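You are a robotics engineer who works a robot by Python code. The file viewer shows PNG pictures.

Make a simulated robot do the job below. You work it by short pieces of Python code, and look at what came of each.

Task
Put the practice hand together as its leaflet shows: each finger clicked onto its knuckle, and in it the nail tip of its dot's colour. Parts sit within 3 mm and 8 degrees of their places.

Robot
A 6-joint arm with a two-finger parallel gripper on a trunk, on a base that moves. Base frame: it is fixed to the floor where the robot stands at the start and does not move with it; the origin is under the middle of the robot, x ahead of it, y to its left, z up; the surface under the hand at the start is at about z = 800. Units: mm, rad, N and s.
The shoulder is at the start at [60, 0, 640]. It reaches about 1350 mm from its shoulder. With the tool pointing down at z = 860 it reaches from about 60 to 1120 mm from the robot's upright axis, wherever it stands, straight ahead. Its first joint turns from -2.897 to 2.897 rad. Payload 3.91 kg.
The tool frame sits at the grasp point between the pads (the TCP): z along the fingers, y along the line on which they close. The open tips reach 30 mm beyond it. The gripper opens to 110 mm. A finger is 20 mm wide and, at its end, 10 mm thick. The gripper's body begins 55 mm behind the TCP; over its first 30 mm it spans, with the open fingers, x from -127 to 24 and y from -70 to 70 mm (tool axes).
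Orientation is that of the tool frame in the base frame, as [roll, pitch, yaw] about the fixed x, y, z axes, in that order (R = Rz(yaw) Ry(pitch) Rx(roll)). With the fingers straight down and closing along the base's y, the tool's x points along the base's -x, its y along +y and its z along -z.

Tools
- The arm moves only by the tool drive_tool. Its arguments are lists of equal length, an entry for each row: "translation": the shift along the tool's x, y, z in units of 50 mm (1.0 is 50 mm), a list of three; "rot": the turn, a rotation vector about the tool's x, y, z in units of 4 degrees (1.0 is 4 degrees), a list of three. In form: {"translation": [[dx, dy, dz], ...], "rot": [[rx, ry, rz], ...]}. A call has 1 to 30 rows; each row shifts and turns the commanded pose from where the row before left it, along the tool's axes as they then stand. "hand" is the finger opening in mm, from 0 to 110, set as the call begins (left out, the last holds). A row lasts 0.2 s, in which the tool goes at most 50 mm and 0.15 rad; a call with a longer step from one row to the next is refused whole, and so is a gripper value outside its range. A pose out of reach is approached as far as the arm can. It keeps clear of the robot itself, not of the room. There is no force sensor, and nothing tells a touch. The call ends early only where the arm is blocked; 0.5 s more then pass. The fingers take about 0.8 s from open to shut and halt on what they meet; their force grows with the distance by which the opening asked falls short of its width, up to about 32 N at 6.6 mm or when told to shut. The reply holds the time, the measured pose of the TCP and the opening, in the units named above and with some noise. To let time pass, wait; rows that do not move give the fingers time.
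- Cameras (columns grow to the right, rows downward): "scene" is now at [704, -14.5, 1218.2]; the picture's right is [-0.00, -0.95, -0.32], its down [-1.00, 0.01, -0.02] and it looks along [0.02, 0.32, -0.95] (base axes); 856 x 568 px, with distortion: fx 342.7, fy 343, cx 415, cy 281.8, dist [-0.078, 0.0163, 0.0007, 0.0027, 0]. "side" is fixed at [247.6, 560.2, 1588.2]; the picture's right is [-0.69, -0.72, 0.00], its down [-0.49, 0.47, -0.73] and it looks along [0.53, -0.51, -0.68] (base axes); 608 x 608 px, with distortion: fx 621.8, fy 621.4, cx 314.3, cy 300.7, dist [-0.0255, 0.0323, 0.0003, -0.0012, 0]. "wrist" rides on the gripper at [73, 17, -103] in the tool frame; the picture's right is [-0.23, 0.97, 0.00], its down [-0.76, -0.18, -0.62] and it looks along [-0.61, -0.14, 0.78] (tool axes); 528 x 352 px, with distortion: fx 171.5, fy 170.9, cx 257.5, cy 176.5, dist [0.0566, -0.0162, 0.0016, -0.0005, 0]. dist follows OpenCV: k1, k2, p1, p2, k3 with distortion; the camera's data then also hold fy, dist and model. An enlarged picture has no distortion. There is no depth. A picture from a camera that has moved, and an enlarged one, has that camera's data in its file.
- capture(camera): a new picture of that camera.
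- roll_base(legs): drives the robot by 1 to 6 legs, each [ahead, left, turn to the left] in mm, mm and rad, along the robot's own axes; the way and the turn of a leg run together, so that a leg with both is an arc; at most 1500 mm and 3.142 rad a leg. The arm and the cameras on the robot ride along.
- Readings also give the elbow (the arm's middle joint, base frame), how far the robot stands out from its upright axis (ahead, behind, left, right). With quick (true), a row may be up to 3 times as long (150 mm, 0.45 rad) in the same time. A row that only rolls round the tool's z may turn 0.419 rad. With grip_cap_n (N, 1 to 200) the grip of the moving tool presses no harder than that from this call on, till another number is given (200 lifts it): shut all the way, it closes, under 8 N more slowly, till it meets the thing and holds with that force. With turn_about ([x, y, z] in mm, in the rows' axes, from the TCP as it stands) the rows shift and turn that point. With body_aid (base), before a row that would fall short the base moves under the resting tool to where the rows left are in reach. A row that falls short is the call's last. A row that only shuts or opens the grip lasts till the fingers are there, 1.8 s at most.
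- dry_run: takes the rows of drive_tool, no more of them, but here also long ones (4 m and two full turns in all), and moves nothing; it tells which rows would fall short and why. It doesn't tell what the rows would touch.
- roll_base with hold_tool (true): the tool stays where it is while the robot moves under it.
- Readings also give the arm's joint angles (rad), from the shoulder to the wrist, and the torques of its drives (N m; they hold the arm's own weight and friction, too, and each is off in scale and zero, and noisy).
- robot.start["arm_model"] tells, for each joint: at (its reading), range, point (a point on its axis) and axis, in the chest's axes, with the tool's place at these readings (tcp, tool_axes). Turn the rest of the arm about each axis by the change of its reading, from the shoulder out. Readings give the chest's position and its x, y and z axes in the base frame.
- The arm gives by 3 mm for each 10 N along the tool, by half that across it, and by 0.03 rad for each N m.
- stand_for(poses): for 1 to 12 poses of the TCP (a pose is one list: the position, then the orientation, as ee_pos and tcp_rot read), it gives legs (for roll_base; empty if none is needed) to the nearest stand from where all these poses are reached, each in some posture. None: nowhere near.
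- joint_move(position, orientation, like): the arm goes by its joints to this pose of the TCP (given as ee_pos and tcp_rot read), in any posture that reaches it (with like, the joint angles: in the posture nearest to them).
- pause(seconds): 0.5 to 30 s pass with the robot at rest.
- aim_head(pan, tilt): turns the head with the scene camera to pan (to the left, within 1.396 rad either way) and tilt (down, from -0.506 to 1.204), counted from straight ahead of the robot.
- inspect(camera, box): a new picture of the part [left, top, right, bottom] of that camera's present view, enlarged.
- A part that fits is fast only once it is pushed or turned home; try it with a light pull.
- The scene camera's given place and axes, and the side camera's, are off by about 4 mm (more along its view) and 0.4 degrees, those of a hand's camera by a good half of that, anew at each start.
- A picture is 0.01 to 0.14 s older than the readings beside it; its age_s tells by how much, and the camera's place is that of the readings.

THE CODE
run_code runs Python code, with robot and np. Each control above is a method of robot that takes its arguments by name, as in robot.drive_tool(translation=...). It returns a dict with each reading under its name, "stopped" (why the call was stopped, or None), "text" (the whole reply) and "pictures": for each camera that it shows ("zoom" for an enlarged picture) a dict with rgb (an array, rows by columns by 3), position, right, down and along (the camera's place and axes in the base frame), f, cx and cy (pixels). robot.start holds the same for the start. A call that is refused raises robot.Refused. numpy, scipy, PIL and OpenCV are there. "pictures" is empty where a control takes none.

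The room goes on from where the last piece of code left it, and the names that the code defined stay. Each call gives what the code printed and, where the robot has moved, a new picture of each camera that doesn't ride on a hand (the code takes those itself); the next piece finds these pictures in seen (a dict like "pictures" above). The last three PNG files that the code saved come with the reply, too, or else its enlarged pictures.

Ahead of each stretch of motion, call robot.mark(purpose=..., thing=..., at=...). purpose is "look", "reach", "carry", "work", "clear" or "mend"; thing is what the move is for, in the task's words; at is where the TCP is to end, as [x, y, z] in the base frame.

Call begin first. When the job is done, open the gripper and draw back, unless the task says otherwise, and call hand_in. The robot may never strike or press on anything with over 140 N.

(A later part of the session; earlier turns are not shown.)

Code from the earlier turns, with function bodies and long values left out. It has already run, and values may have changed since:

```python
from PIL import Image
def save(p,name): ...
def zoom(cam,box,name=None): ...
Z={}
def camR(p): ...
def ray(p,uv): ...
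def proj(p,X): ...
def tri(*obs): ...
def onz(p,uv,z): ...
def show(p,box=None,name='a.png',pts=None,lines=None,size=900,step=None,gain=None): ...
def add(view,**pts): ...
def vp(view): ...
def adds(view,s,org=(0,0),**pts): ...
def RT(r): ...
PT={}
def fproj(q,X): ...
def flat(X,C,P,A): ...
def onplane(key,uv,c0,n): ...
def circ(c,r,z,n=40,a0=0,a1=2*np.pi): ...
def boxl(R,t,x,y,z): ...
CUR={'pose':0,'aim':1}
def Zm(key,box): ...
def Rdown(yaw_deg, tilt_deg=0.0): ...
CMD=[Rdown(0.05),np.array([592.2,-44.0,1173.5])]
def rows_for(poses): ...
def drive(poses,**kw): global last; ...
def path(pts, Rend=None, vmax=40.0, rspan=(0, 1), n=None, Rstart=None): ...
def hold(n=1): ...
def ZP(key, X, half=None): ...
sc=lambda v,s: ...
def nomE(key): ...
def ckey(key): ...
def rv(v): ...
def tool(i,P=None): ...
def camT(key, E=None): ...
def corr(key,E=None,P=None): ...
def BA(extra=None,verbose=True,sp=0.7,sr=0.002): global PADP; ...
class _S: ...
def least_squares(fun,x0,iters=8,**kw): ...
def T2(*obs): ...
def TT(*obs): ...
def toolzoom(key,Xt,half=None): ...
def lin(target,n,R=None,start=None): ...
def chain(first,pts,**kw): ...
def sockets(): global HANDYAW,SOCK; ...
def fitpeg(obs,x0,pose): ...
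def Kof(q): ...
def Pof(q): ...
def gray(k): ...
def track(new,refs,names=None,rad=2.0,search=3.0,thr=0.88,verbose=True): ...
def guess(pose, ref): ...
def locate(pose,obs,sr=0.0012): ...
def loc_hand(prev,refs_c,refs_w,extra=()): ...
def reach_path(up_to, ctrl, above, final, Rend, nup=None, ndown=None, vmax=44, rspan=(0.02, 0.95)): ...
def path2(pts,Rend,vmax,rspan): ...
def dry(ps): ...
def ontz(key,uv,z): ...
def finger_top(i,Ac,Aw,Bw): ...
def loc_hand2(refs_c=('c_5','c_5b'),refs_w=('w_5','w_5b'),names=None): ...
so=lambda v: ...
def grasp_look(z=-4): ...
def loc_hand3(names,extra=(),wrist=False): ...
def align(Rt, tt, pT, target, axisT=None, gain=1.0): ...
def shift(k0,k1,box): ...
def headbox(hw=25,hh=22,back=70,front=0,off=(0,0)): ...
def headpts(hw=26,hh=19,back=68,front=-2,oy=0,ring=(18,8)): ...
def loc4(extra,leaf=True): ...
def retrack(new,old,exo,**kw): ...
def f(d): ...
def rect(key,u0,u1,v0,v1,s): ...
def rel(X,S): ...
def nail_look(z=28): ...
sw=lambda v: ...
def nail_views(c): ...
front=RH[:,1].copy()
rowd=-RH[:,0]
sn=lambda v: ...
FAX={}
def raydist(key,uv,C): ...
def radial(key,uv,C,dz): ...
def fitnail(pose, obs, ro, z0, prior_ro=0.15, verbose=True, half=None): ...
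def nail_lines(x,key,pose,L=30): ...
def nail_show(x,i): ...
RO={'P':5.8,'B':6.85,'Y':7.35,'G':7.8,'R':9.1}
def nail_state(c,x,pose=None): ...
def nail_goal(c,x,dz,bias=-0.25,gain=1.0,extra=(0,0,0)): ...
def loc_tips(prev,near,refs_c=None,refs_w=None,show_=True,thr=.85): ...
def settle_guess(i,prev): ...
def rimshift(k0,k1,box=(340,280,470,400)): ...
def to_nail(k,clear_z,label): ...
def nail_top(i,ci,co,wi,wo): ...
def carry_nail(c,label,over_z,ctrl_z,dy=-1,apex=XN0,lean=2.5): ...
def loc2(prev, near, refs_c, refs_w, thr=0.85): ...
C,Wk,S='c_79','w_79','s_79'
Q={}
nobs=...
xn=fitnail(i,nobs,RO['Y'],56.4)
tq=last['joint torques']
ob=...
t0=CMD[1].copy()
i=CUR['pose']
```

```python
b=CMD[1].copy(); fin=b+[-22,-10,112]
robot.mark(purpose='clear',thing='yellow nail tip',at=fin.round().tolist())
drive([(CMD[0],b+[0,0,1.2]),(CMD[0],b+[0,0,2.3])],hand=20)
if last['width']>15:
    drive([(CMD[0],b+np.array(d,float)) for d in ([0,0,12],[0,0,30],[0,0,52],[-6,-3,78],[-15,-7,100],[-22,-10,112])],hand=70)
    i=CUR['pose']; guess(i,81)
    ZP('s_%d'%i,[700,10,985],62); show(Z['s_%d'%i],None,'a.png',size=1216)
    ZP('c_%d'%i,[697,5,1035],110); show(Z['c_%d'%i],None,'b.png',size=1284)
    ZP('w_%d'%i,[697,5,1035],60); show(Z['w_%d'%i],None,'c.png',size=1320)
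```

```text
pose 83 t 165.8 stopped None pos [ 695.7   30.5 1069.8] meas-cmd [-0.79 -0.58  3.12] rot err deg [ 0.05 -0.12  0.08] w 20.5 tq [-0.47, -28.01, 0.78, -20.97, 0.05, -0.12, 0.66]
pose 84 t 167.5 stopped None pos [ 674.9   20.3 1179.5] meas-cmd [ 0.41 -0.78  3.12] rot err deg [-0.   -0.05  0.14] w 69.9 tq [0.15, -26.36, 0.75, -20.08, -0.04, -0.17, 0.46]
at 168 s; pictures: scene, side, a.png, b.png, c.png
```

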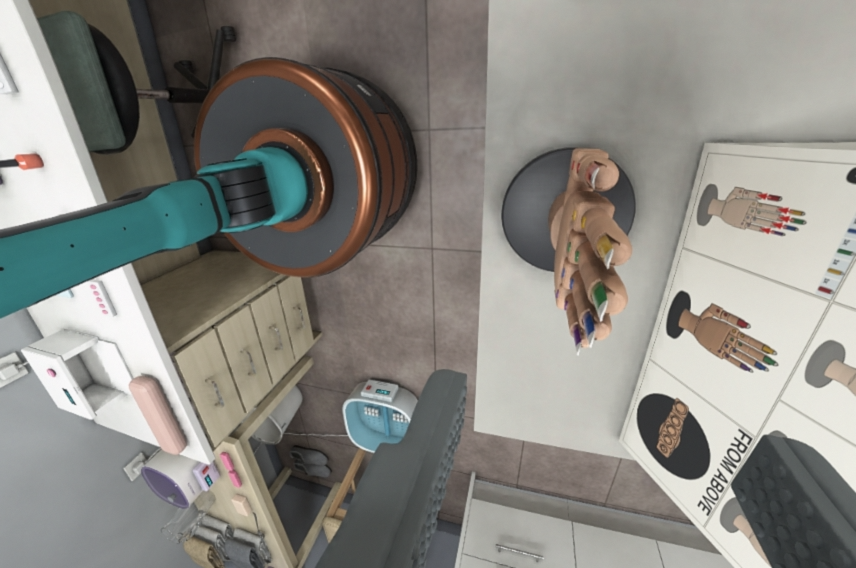

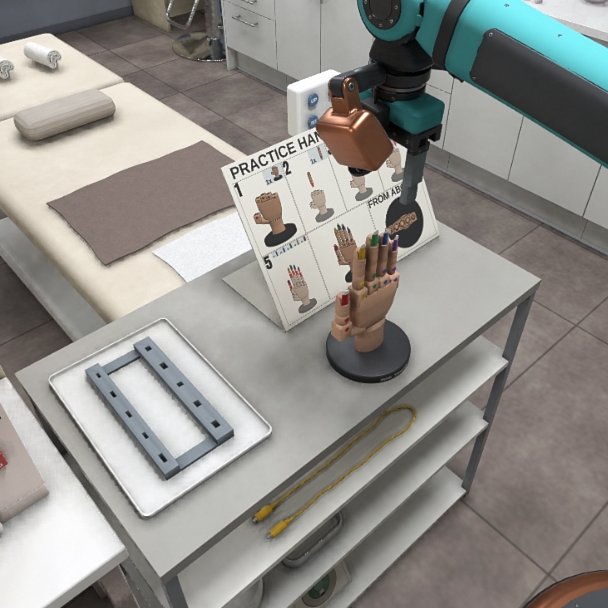

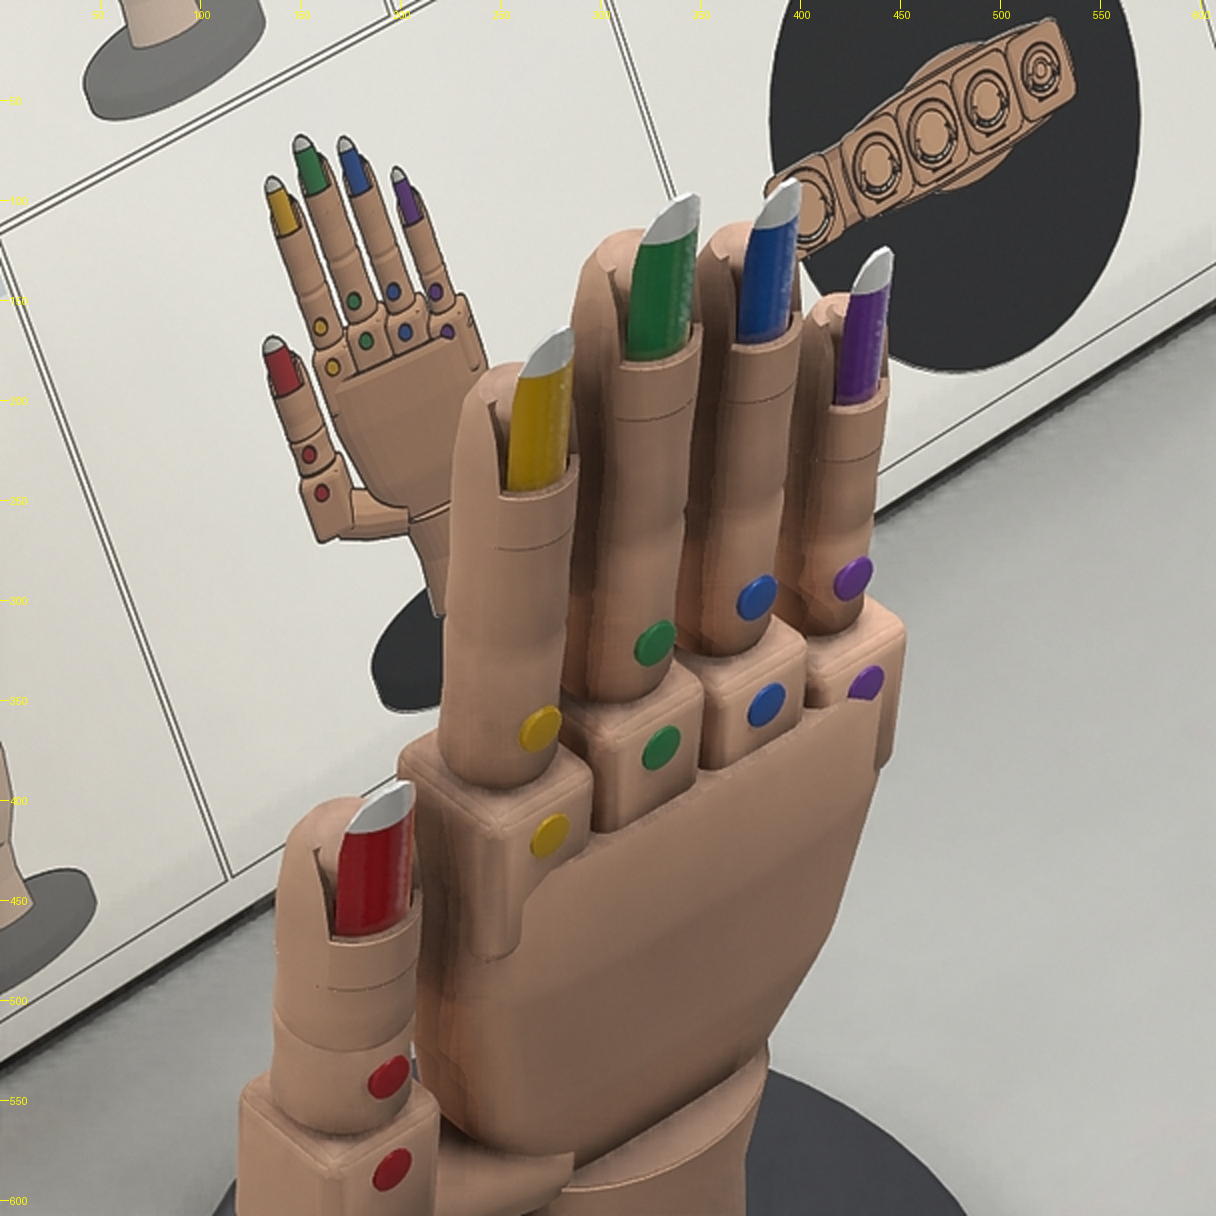

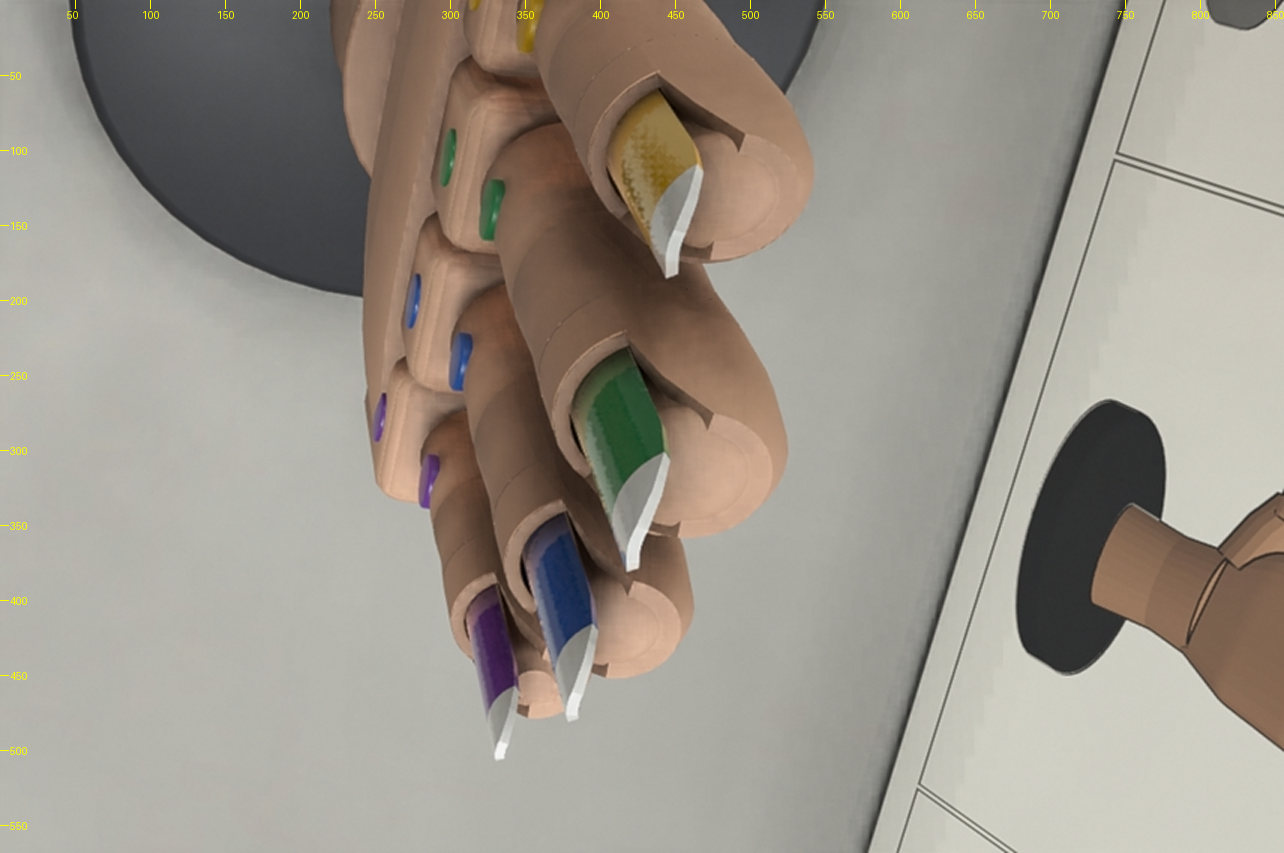

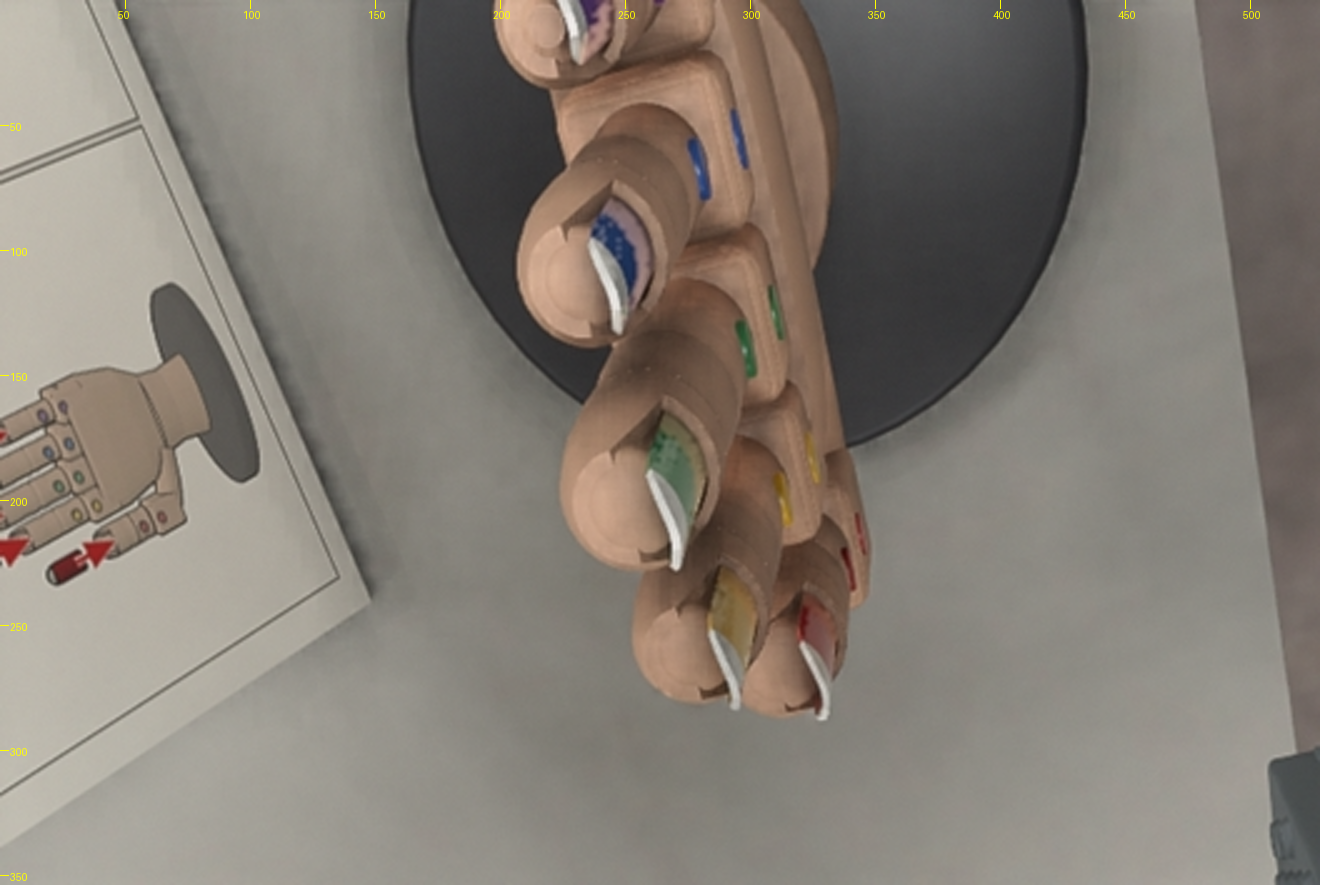

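```python
i=84; C,Wk,S='c_84','w_84','s_84'
ob=[(n,C,sc(p,1.5)) for n,p in dict(tYAo=(745,132),tYAi=(742,150),tYBi=(713,244),tYBo=(710,260),tGAo=(715,413),tGAi=(708,430),tGBi=(680,523),tGBo=(678,536),tBBi=(607,663),tBBo=(606,677),tPBi=(530,706),tPBo=(529,717)).items()]
ob+=[(n,Wk,sc(p,2.5)) for n,p in dict(tGAi=(637,548),tGAo=(641,561),tYAi=(700,690),tYAo=(701,700),tBBo=(565,223),tRAi=(784,703)).items()]
locate(i,ob)
tops={'Y':((563,328),(C,sc((673,260),1.5))),'G':((688,194),(C,sc((634,555),1.5))),'B':((789,179),(C,sc((574,709),1.5))),'P':((885,248),(C,sc((501,751),1.5))),'R':((401,783),(Wk,sc((824,706),2.5)))}
for c,(s,o) in tops.items():
    X,r=T2((S,sc(s,2)),o); e=X-(FAX[c]+front*(RO[c]-0.5))
    print(c,'top: along row %.2f front %.2f above tip %.2f'%(e@rowd,e@front,e[2]),r,'lean deg %.1f'%np.degrees(np.arctan(np.hypot(e@rowd,e@front)/38)))
for n,p in dict(tRAo=(313,852),tYAo=(485,403),tGAo=(603,258),tBAo=(712,255),tPAo=(821,321)).items(): print(n,(proj(corr(S),PT[n])-sc(p,2)).round(1))
# the whole room against the start picture
a=robot.start['pictures']['side']['rgb']; bb=Z['s_F84']['rgb']
Image.fromarray(np.hstack([a,bb])).save('a.png')
ZP('s_84l',[850,0,950],130); show(Z['s_84l'],None,'b.png',size=1216)
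```

```text
located 84 [ 675.09   21.64 1179.97] true-cmd [0.61 0.56 3.59] [ 0.03 -0.03  0.13] n 18 res 1.08 3.62
Y top: along row -1.17 front -0.28 above tip 14.61 [0.17, 0.17] lean deg 1.8
G top: along row -0.90 front -0.16 above tip 15.05 [0.08, 0.08] lean deg 1.4
B top: along row -0.33 front -0.42 above tip 15.43 [0.07, 0.07] lean deg 0.8
P top: along row -0.28 front 0.14 above tip 15.58 [0.28, 0.28] lean deg 0.5
R top: along row 0.65 front 0.68 above tip 17.10 [1.09, 1.09] lean deg 1.4
tRAo [-0.3 -1.1]
tYAo [1.4 0.8]
tGAo [2.3 7.5]
tBAo [4.2 2.5]
tPAo [-0.   2.8]
at 168 s; pictures: a.png, b.png
```

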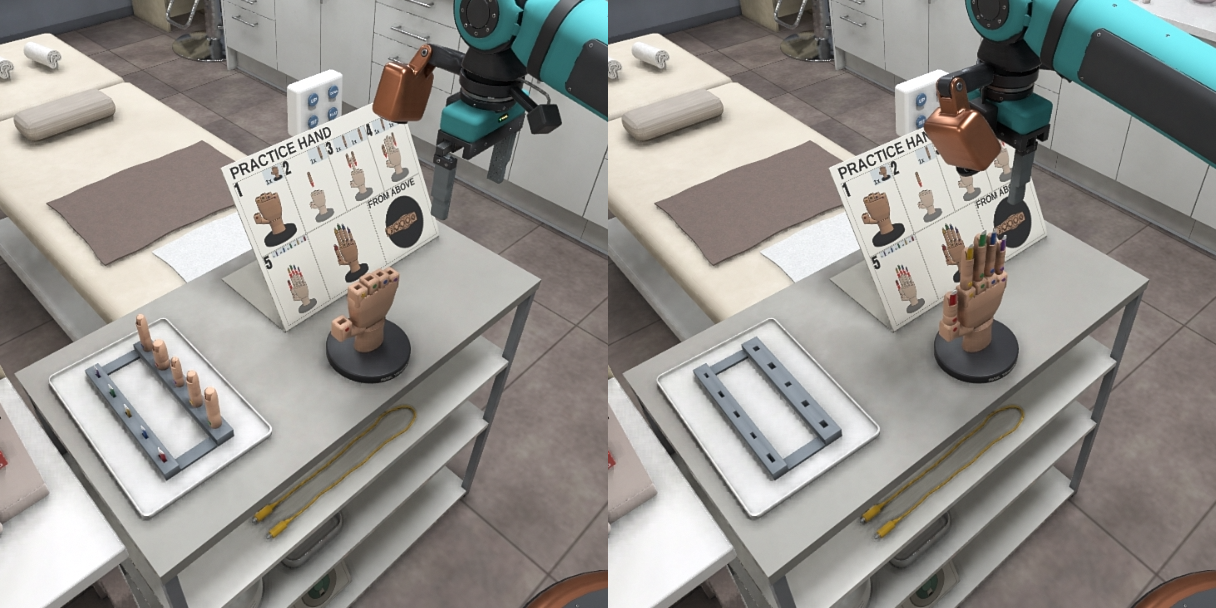

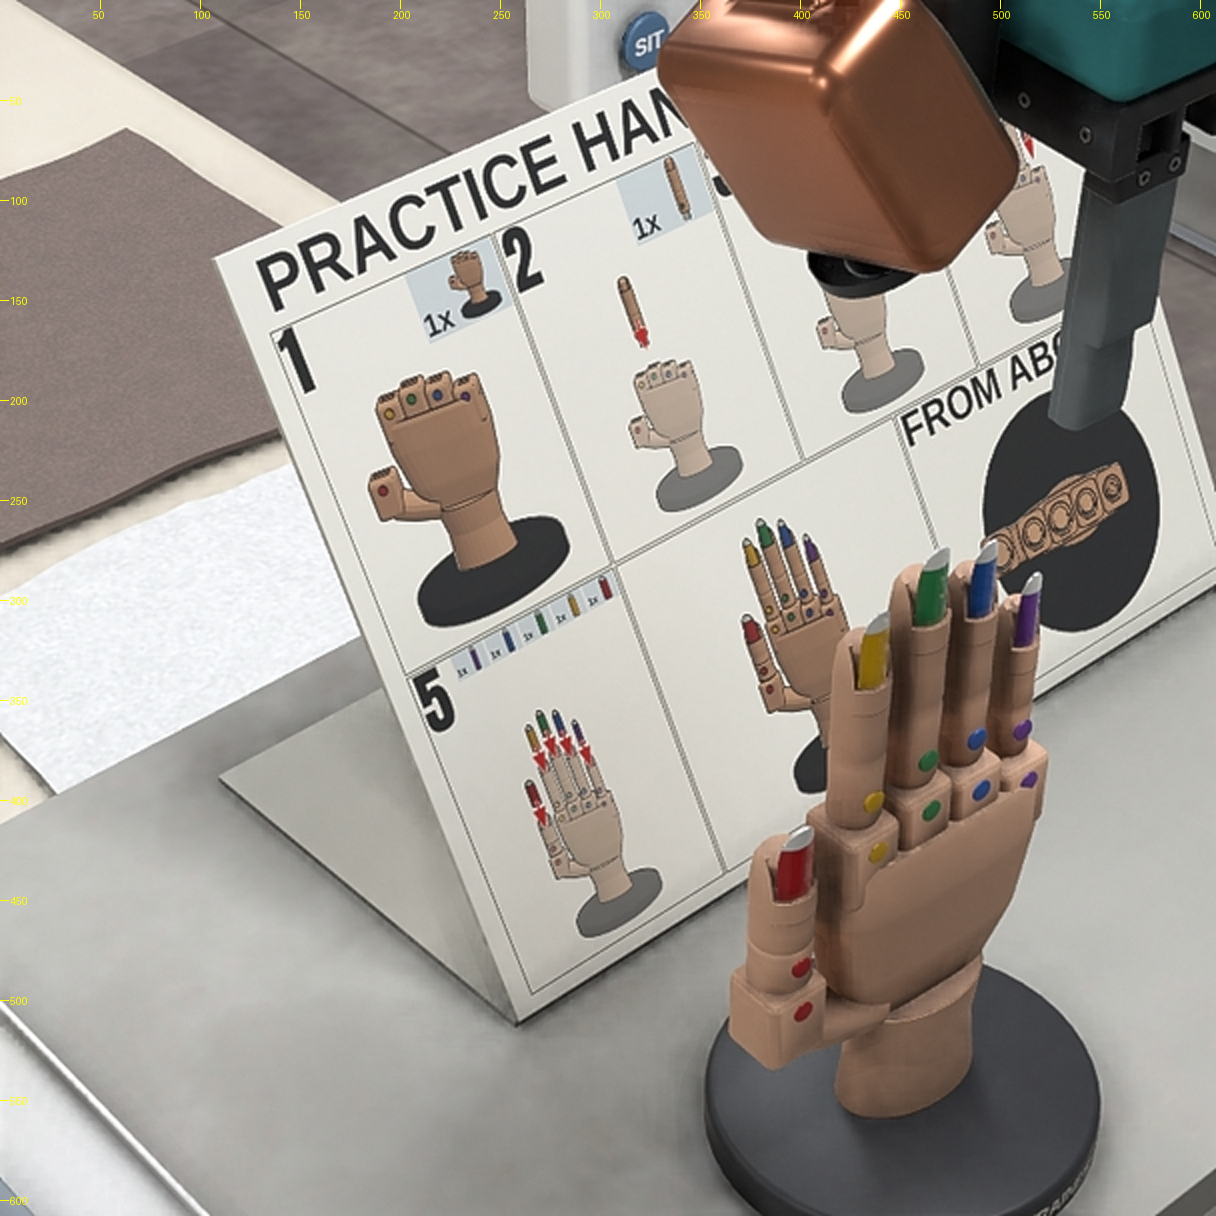

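```python
ZP('c_84r',FAX['R']+[-5,0,8]); show(Z['c_84r'],(278,134,578,434),'a.png',size=900,pts=[proj(corr('c_84r'),FAX['R']+front*(RO['R']-.5)+[0,0,15])])
ZP('s_84r',FAX['R']+[0,0,5],45); show(Z['s_84r'],(200,200,420,420),'b.png',size=880,pts=[proj(corr('s_84r'),FAX['R']+front*(RO['R']-.5)+[0,0,15]),proj(corr('s_84r'),PT['tRAo'])])
ZP('s_84g',FAX['G']+[0,0,5],45); show(Z['s_84g'],(150,200,520,480),'c.png',size=1110,pts=[proj(corr('s_84g'),PT[n]) for n in('tGAo','tBAo','tPAo','tYAo','bGAo','bBAo')])
print(shift('s_62','s_84g',(250,310,288,420)),shift('s_62','s_84g',(360,270,415,390)),shift('s_72','s_84r',(245,300,288,420)))
```

```text
[-0.23  0.35  0.91] [-0.02 -0.02  1.  ] [-0.08  0.24  0.94]
at 168 s; pictures: a.png, b.png, c.png
```

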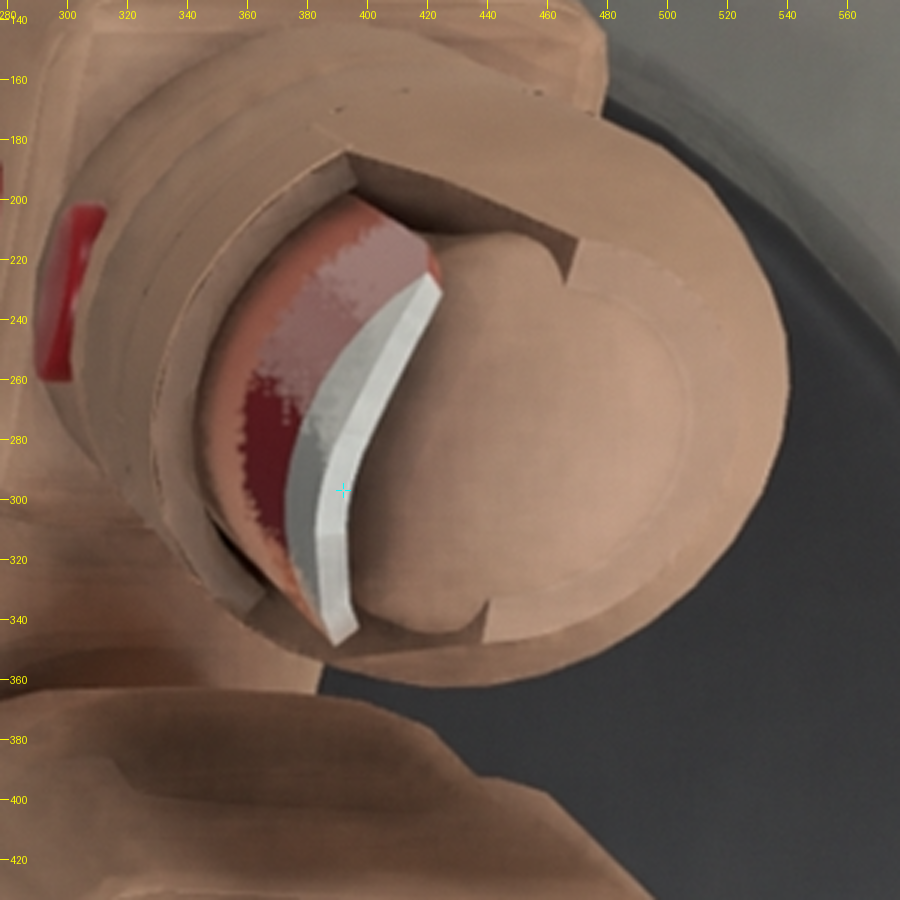

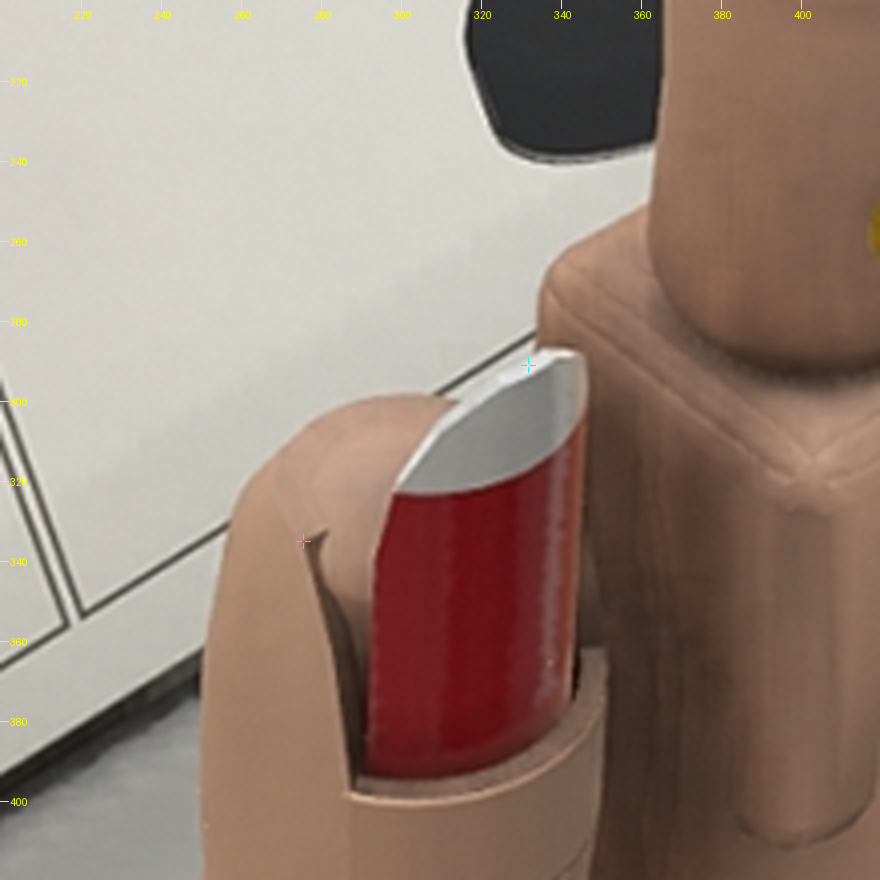

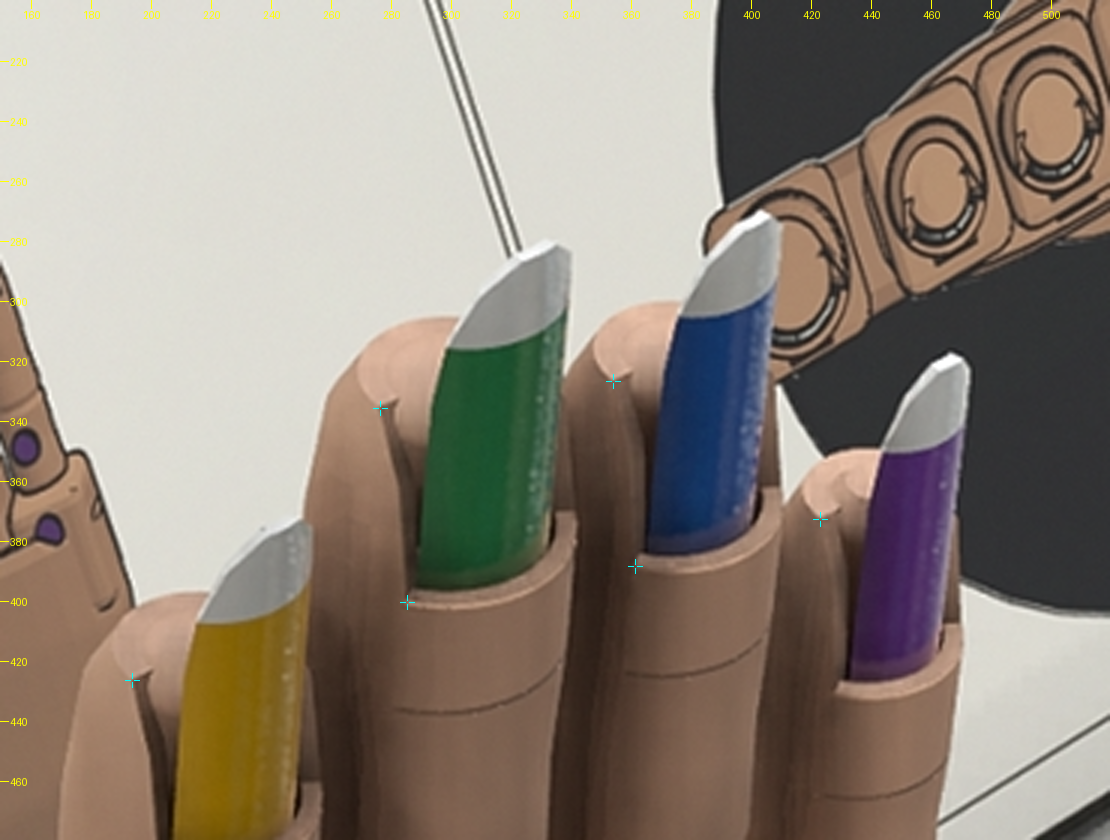

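Request:
hand_in()

```text
Handed in.
```

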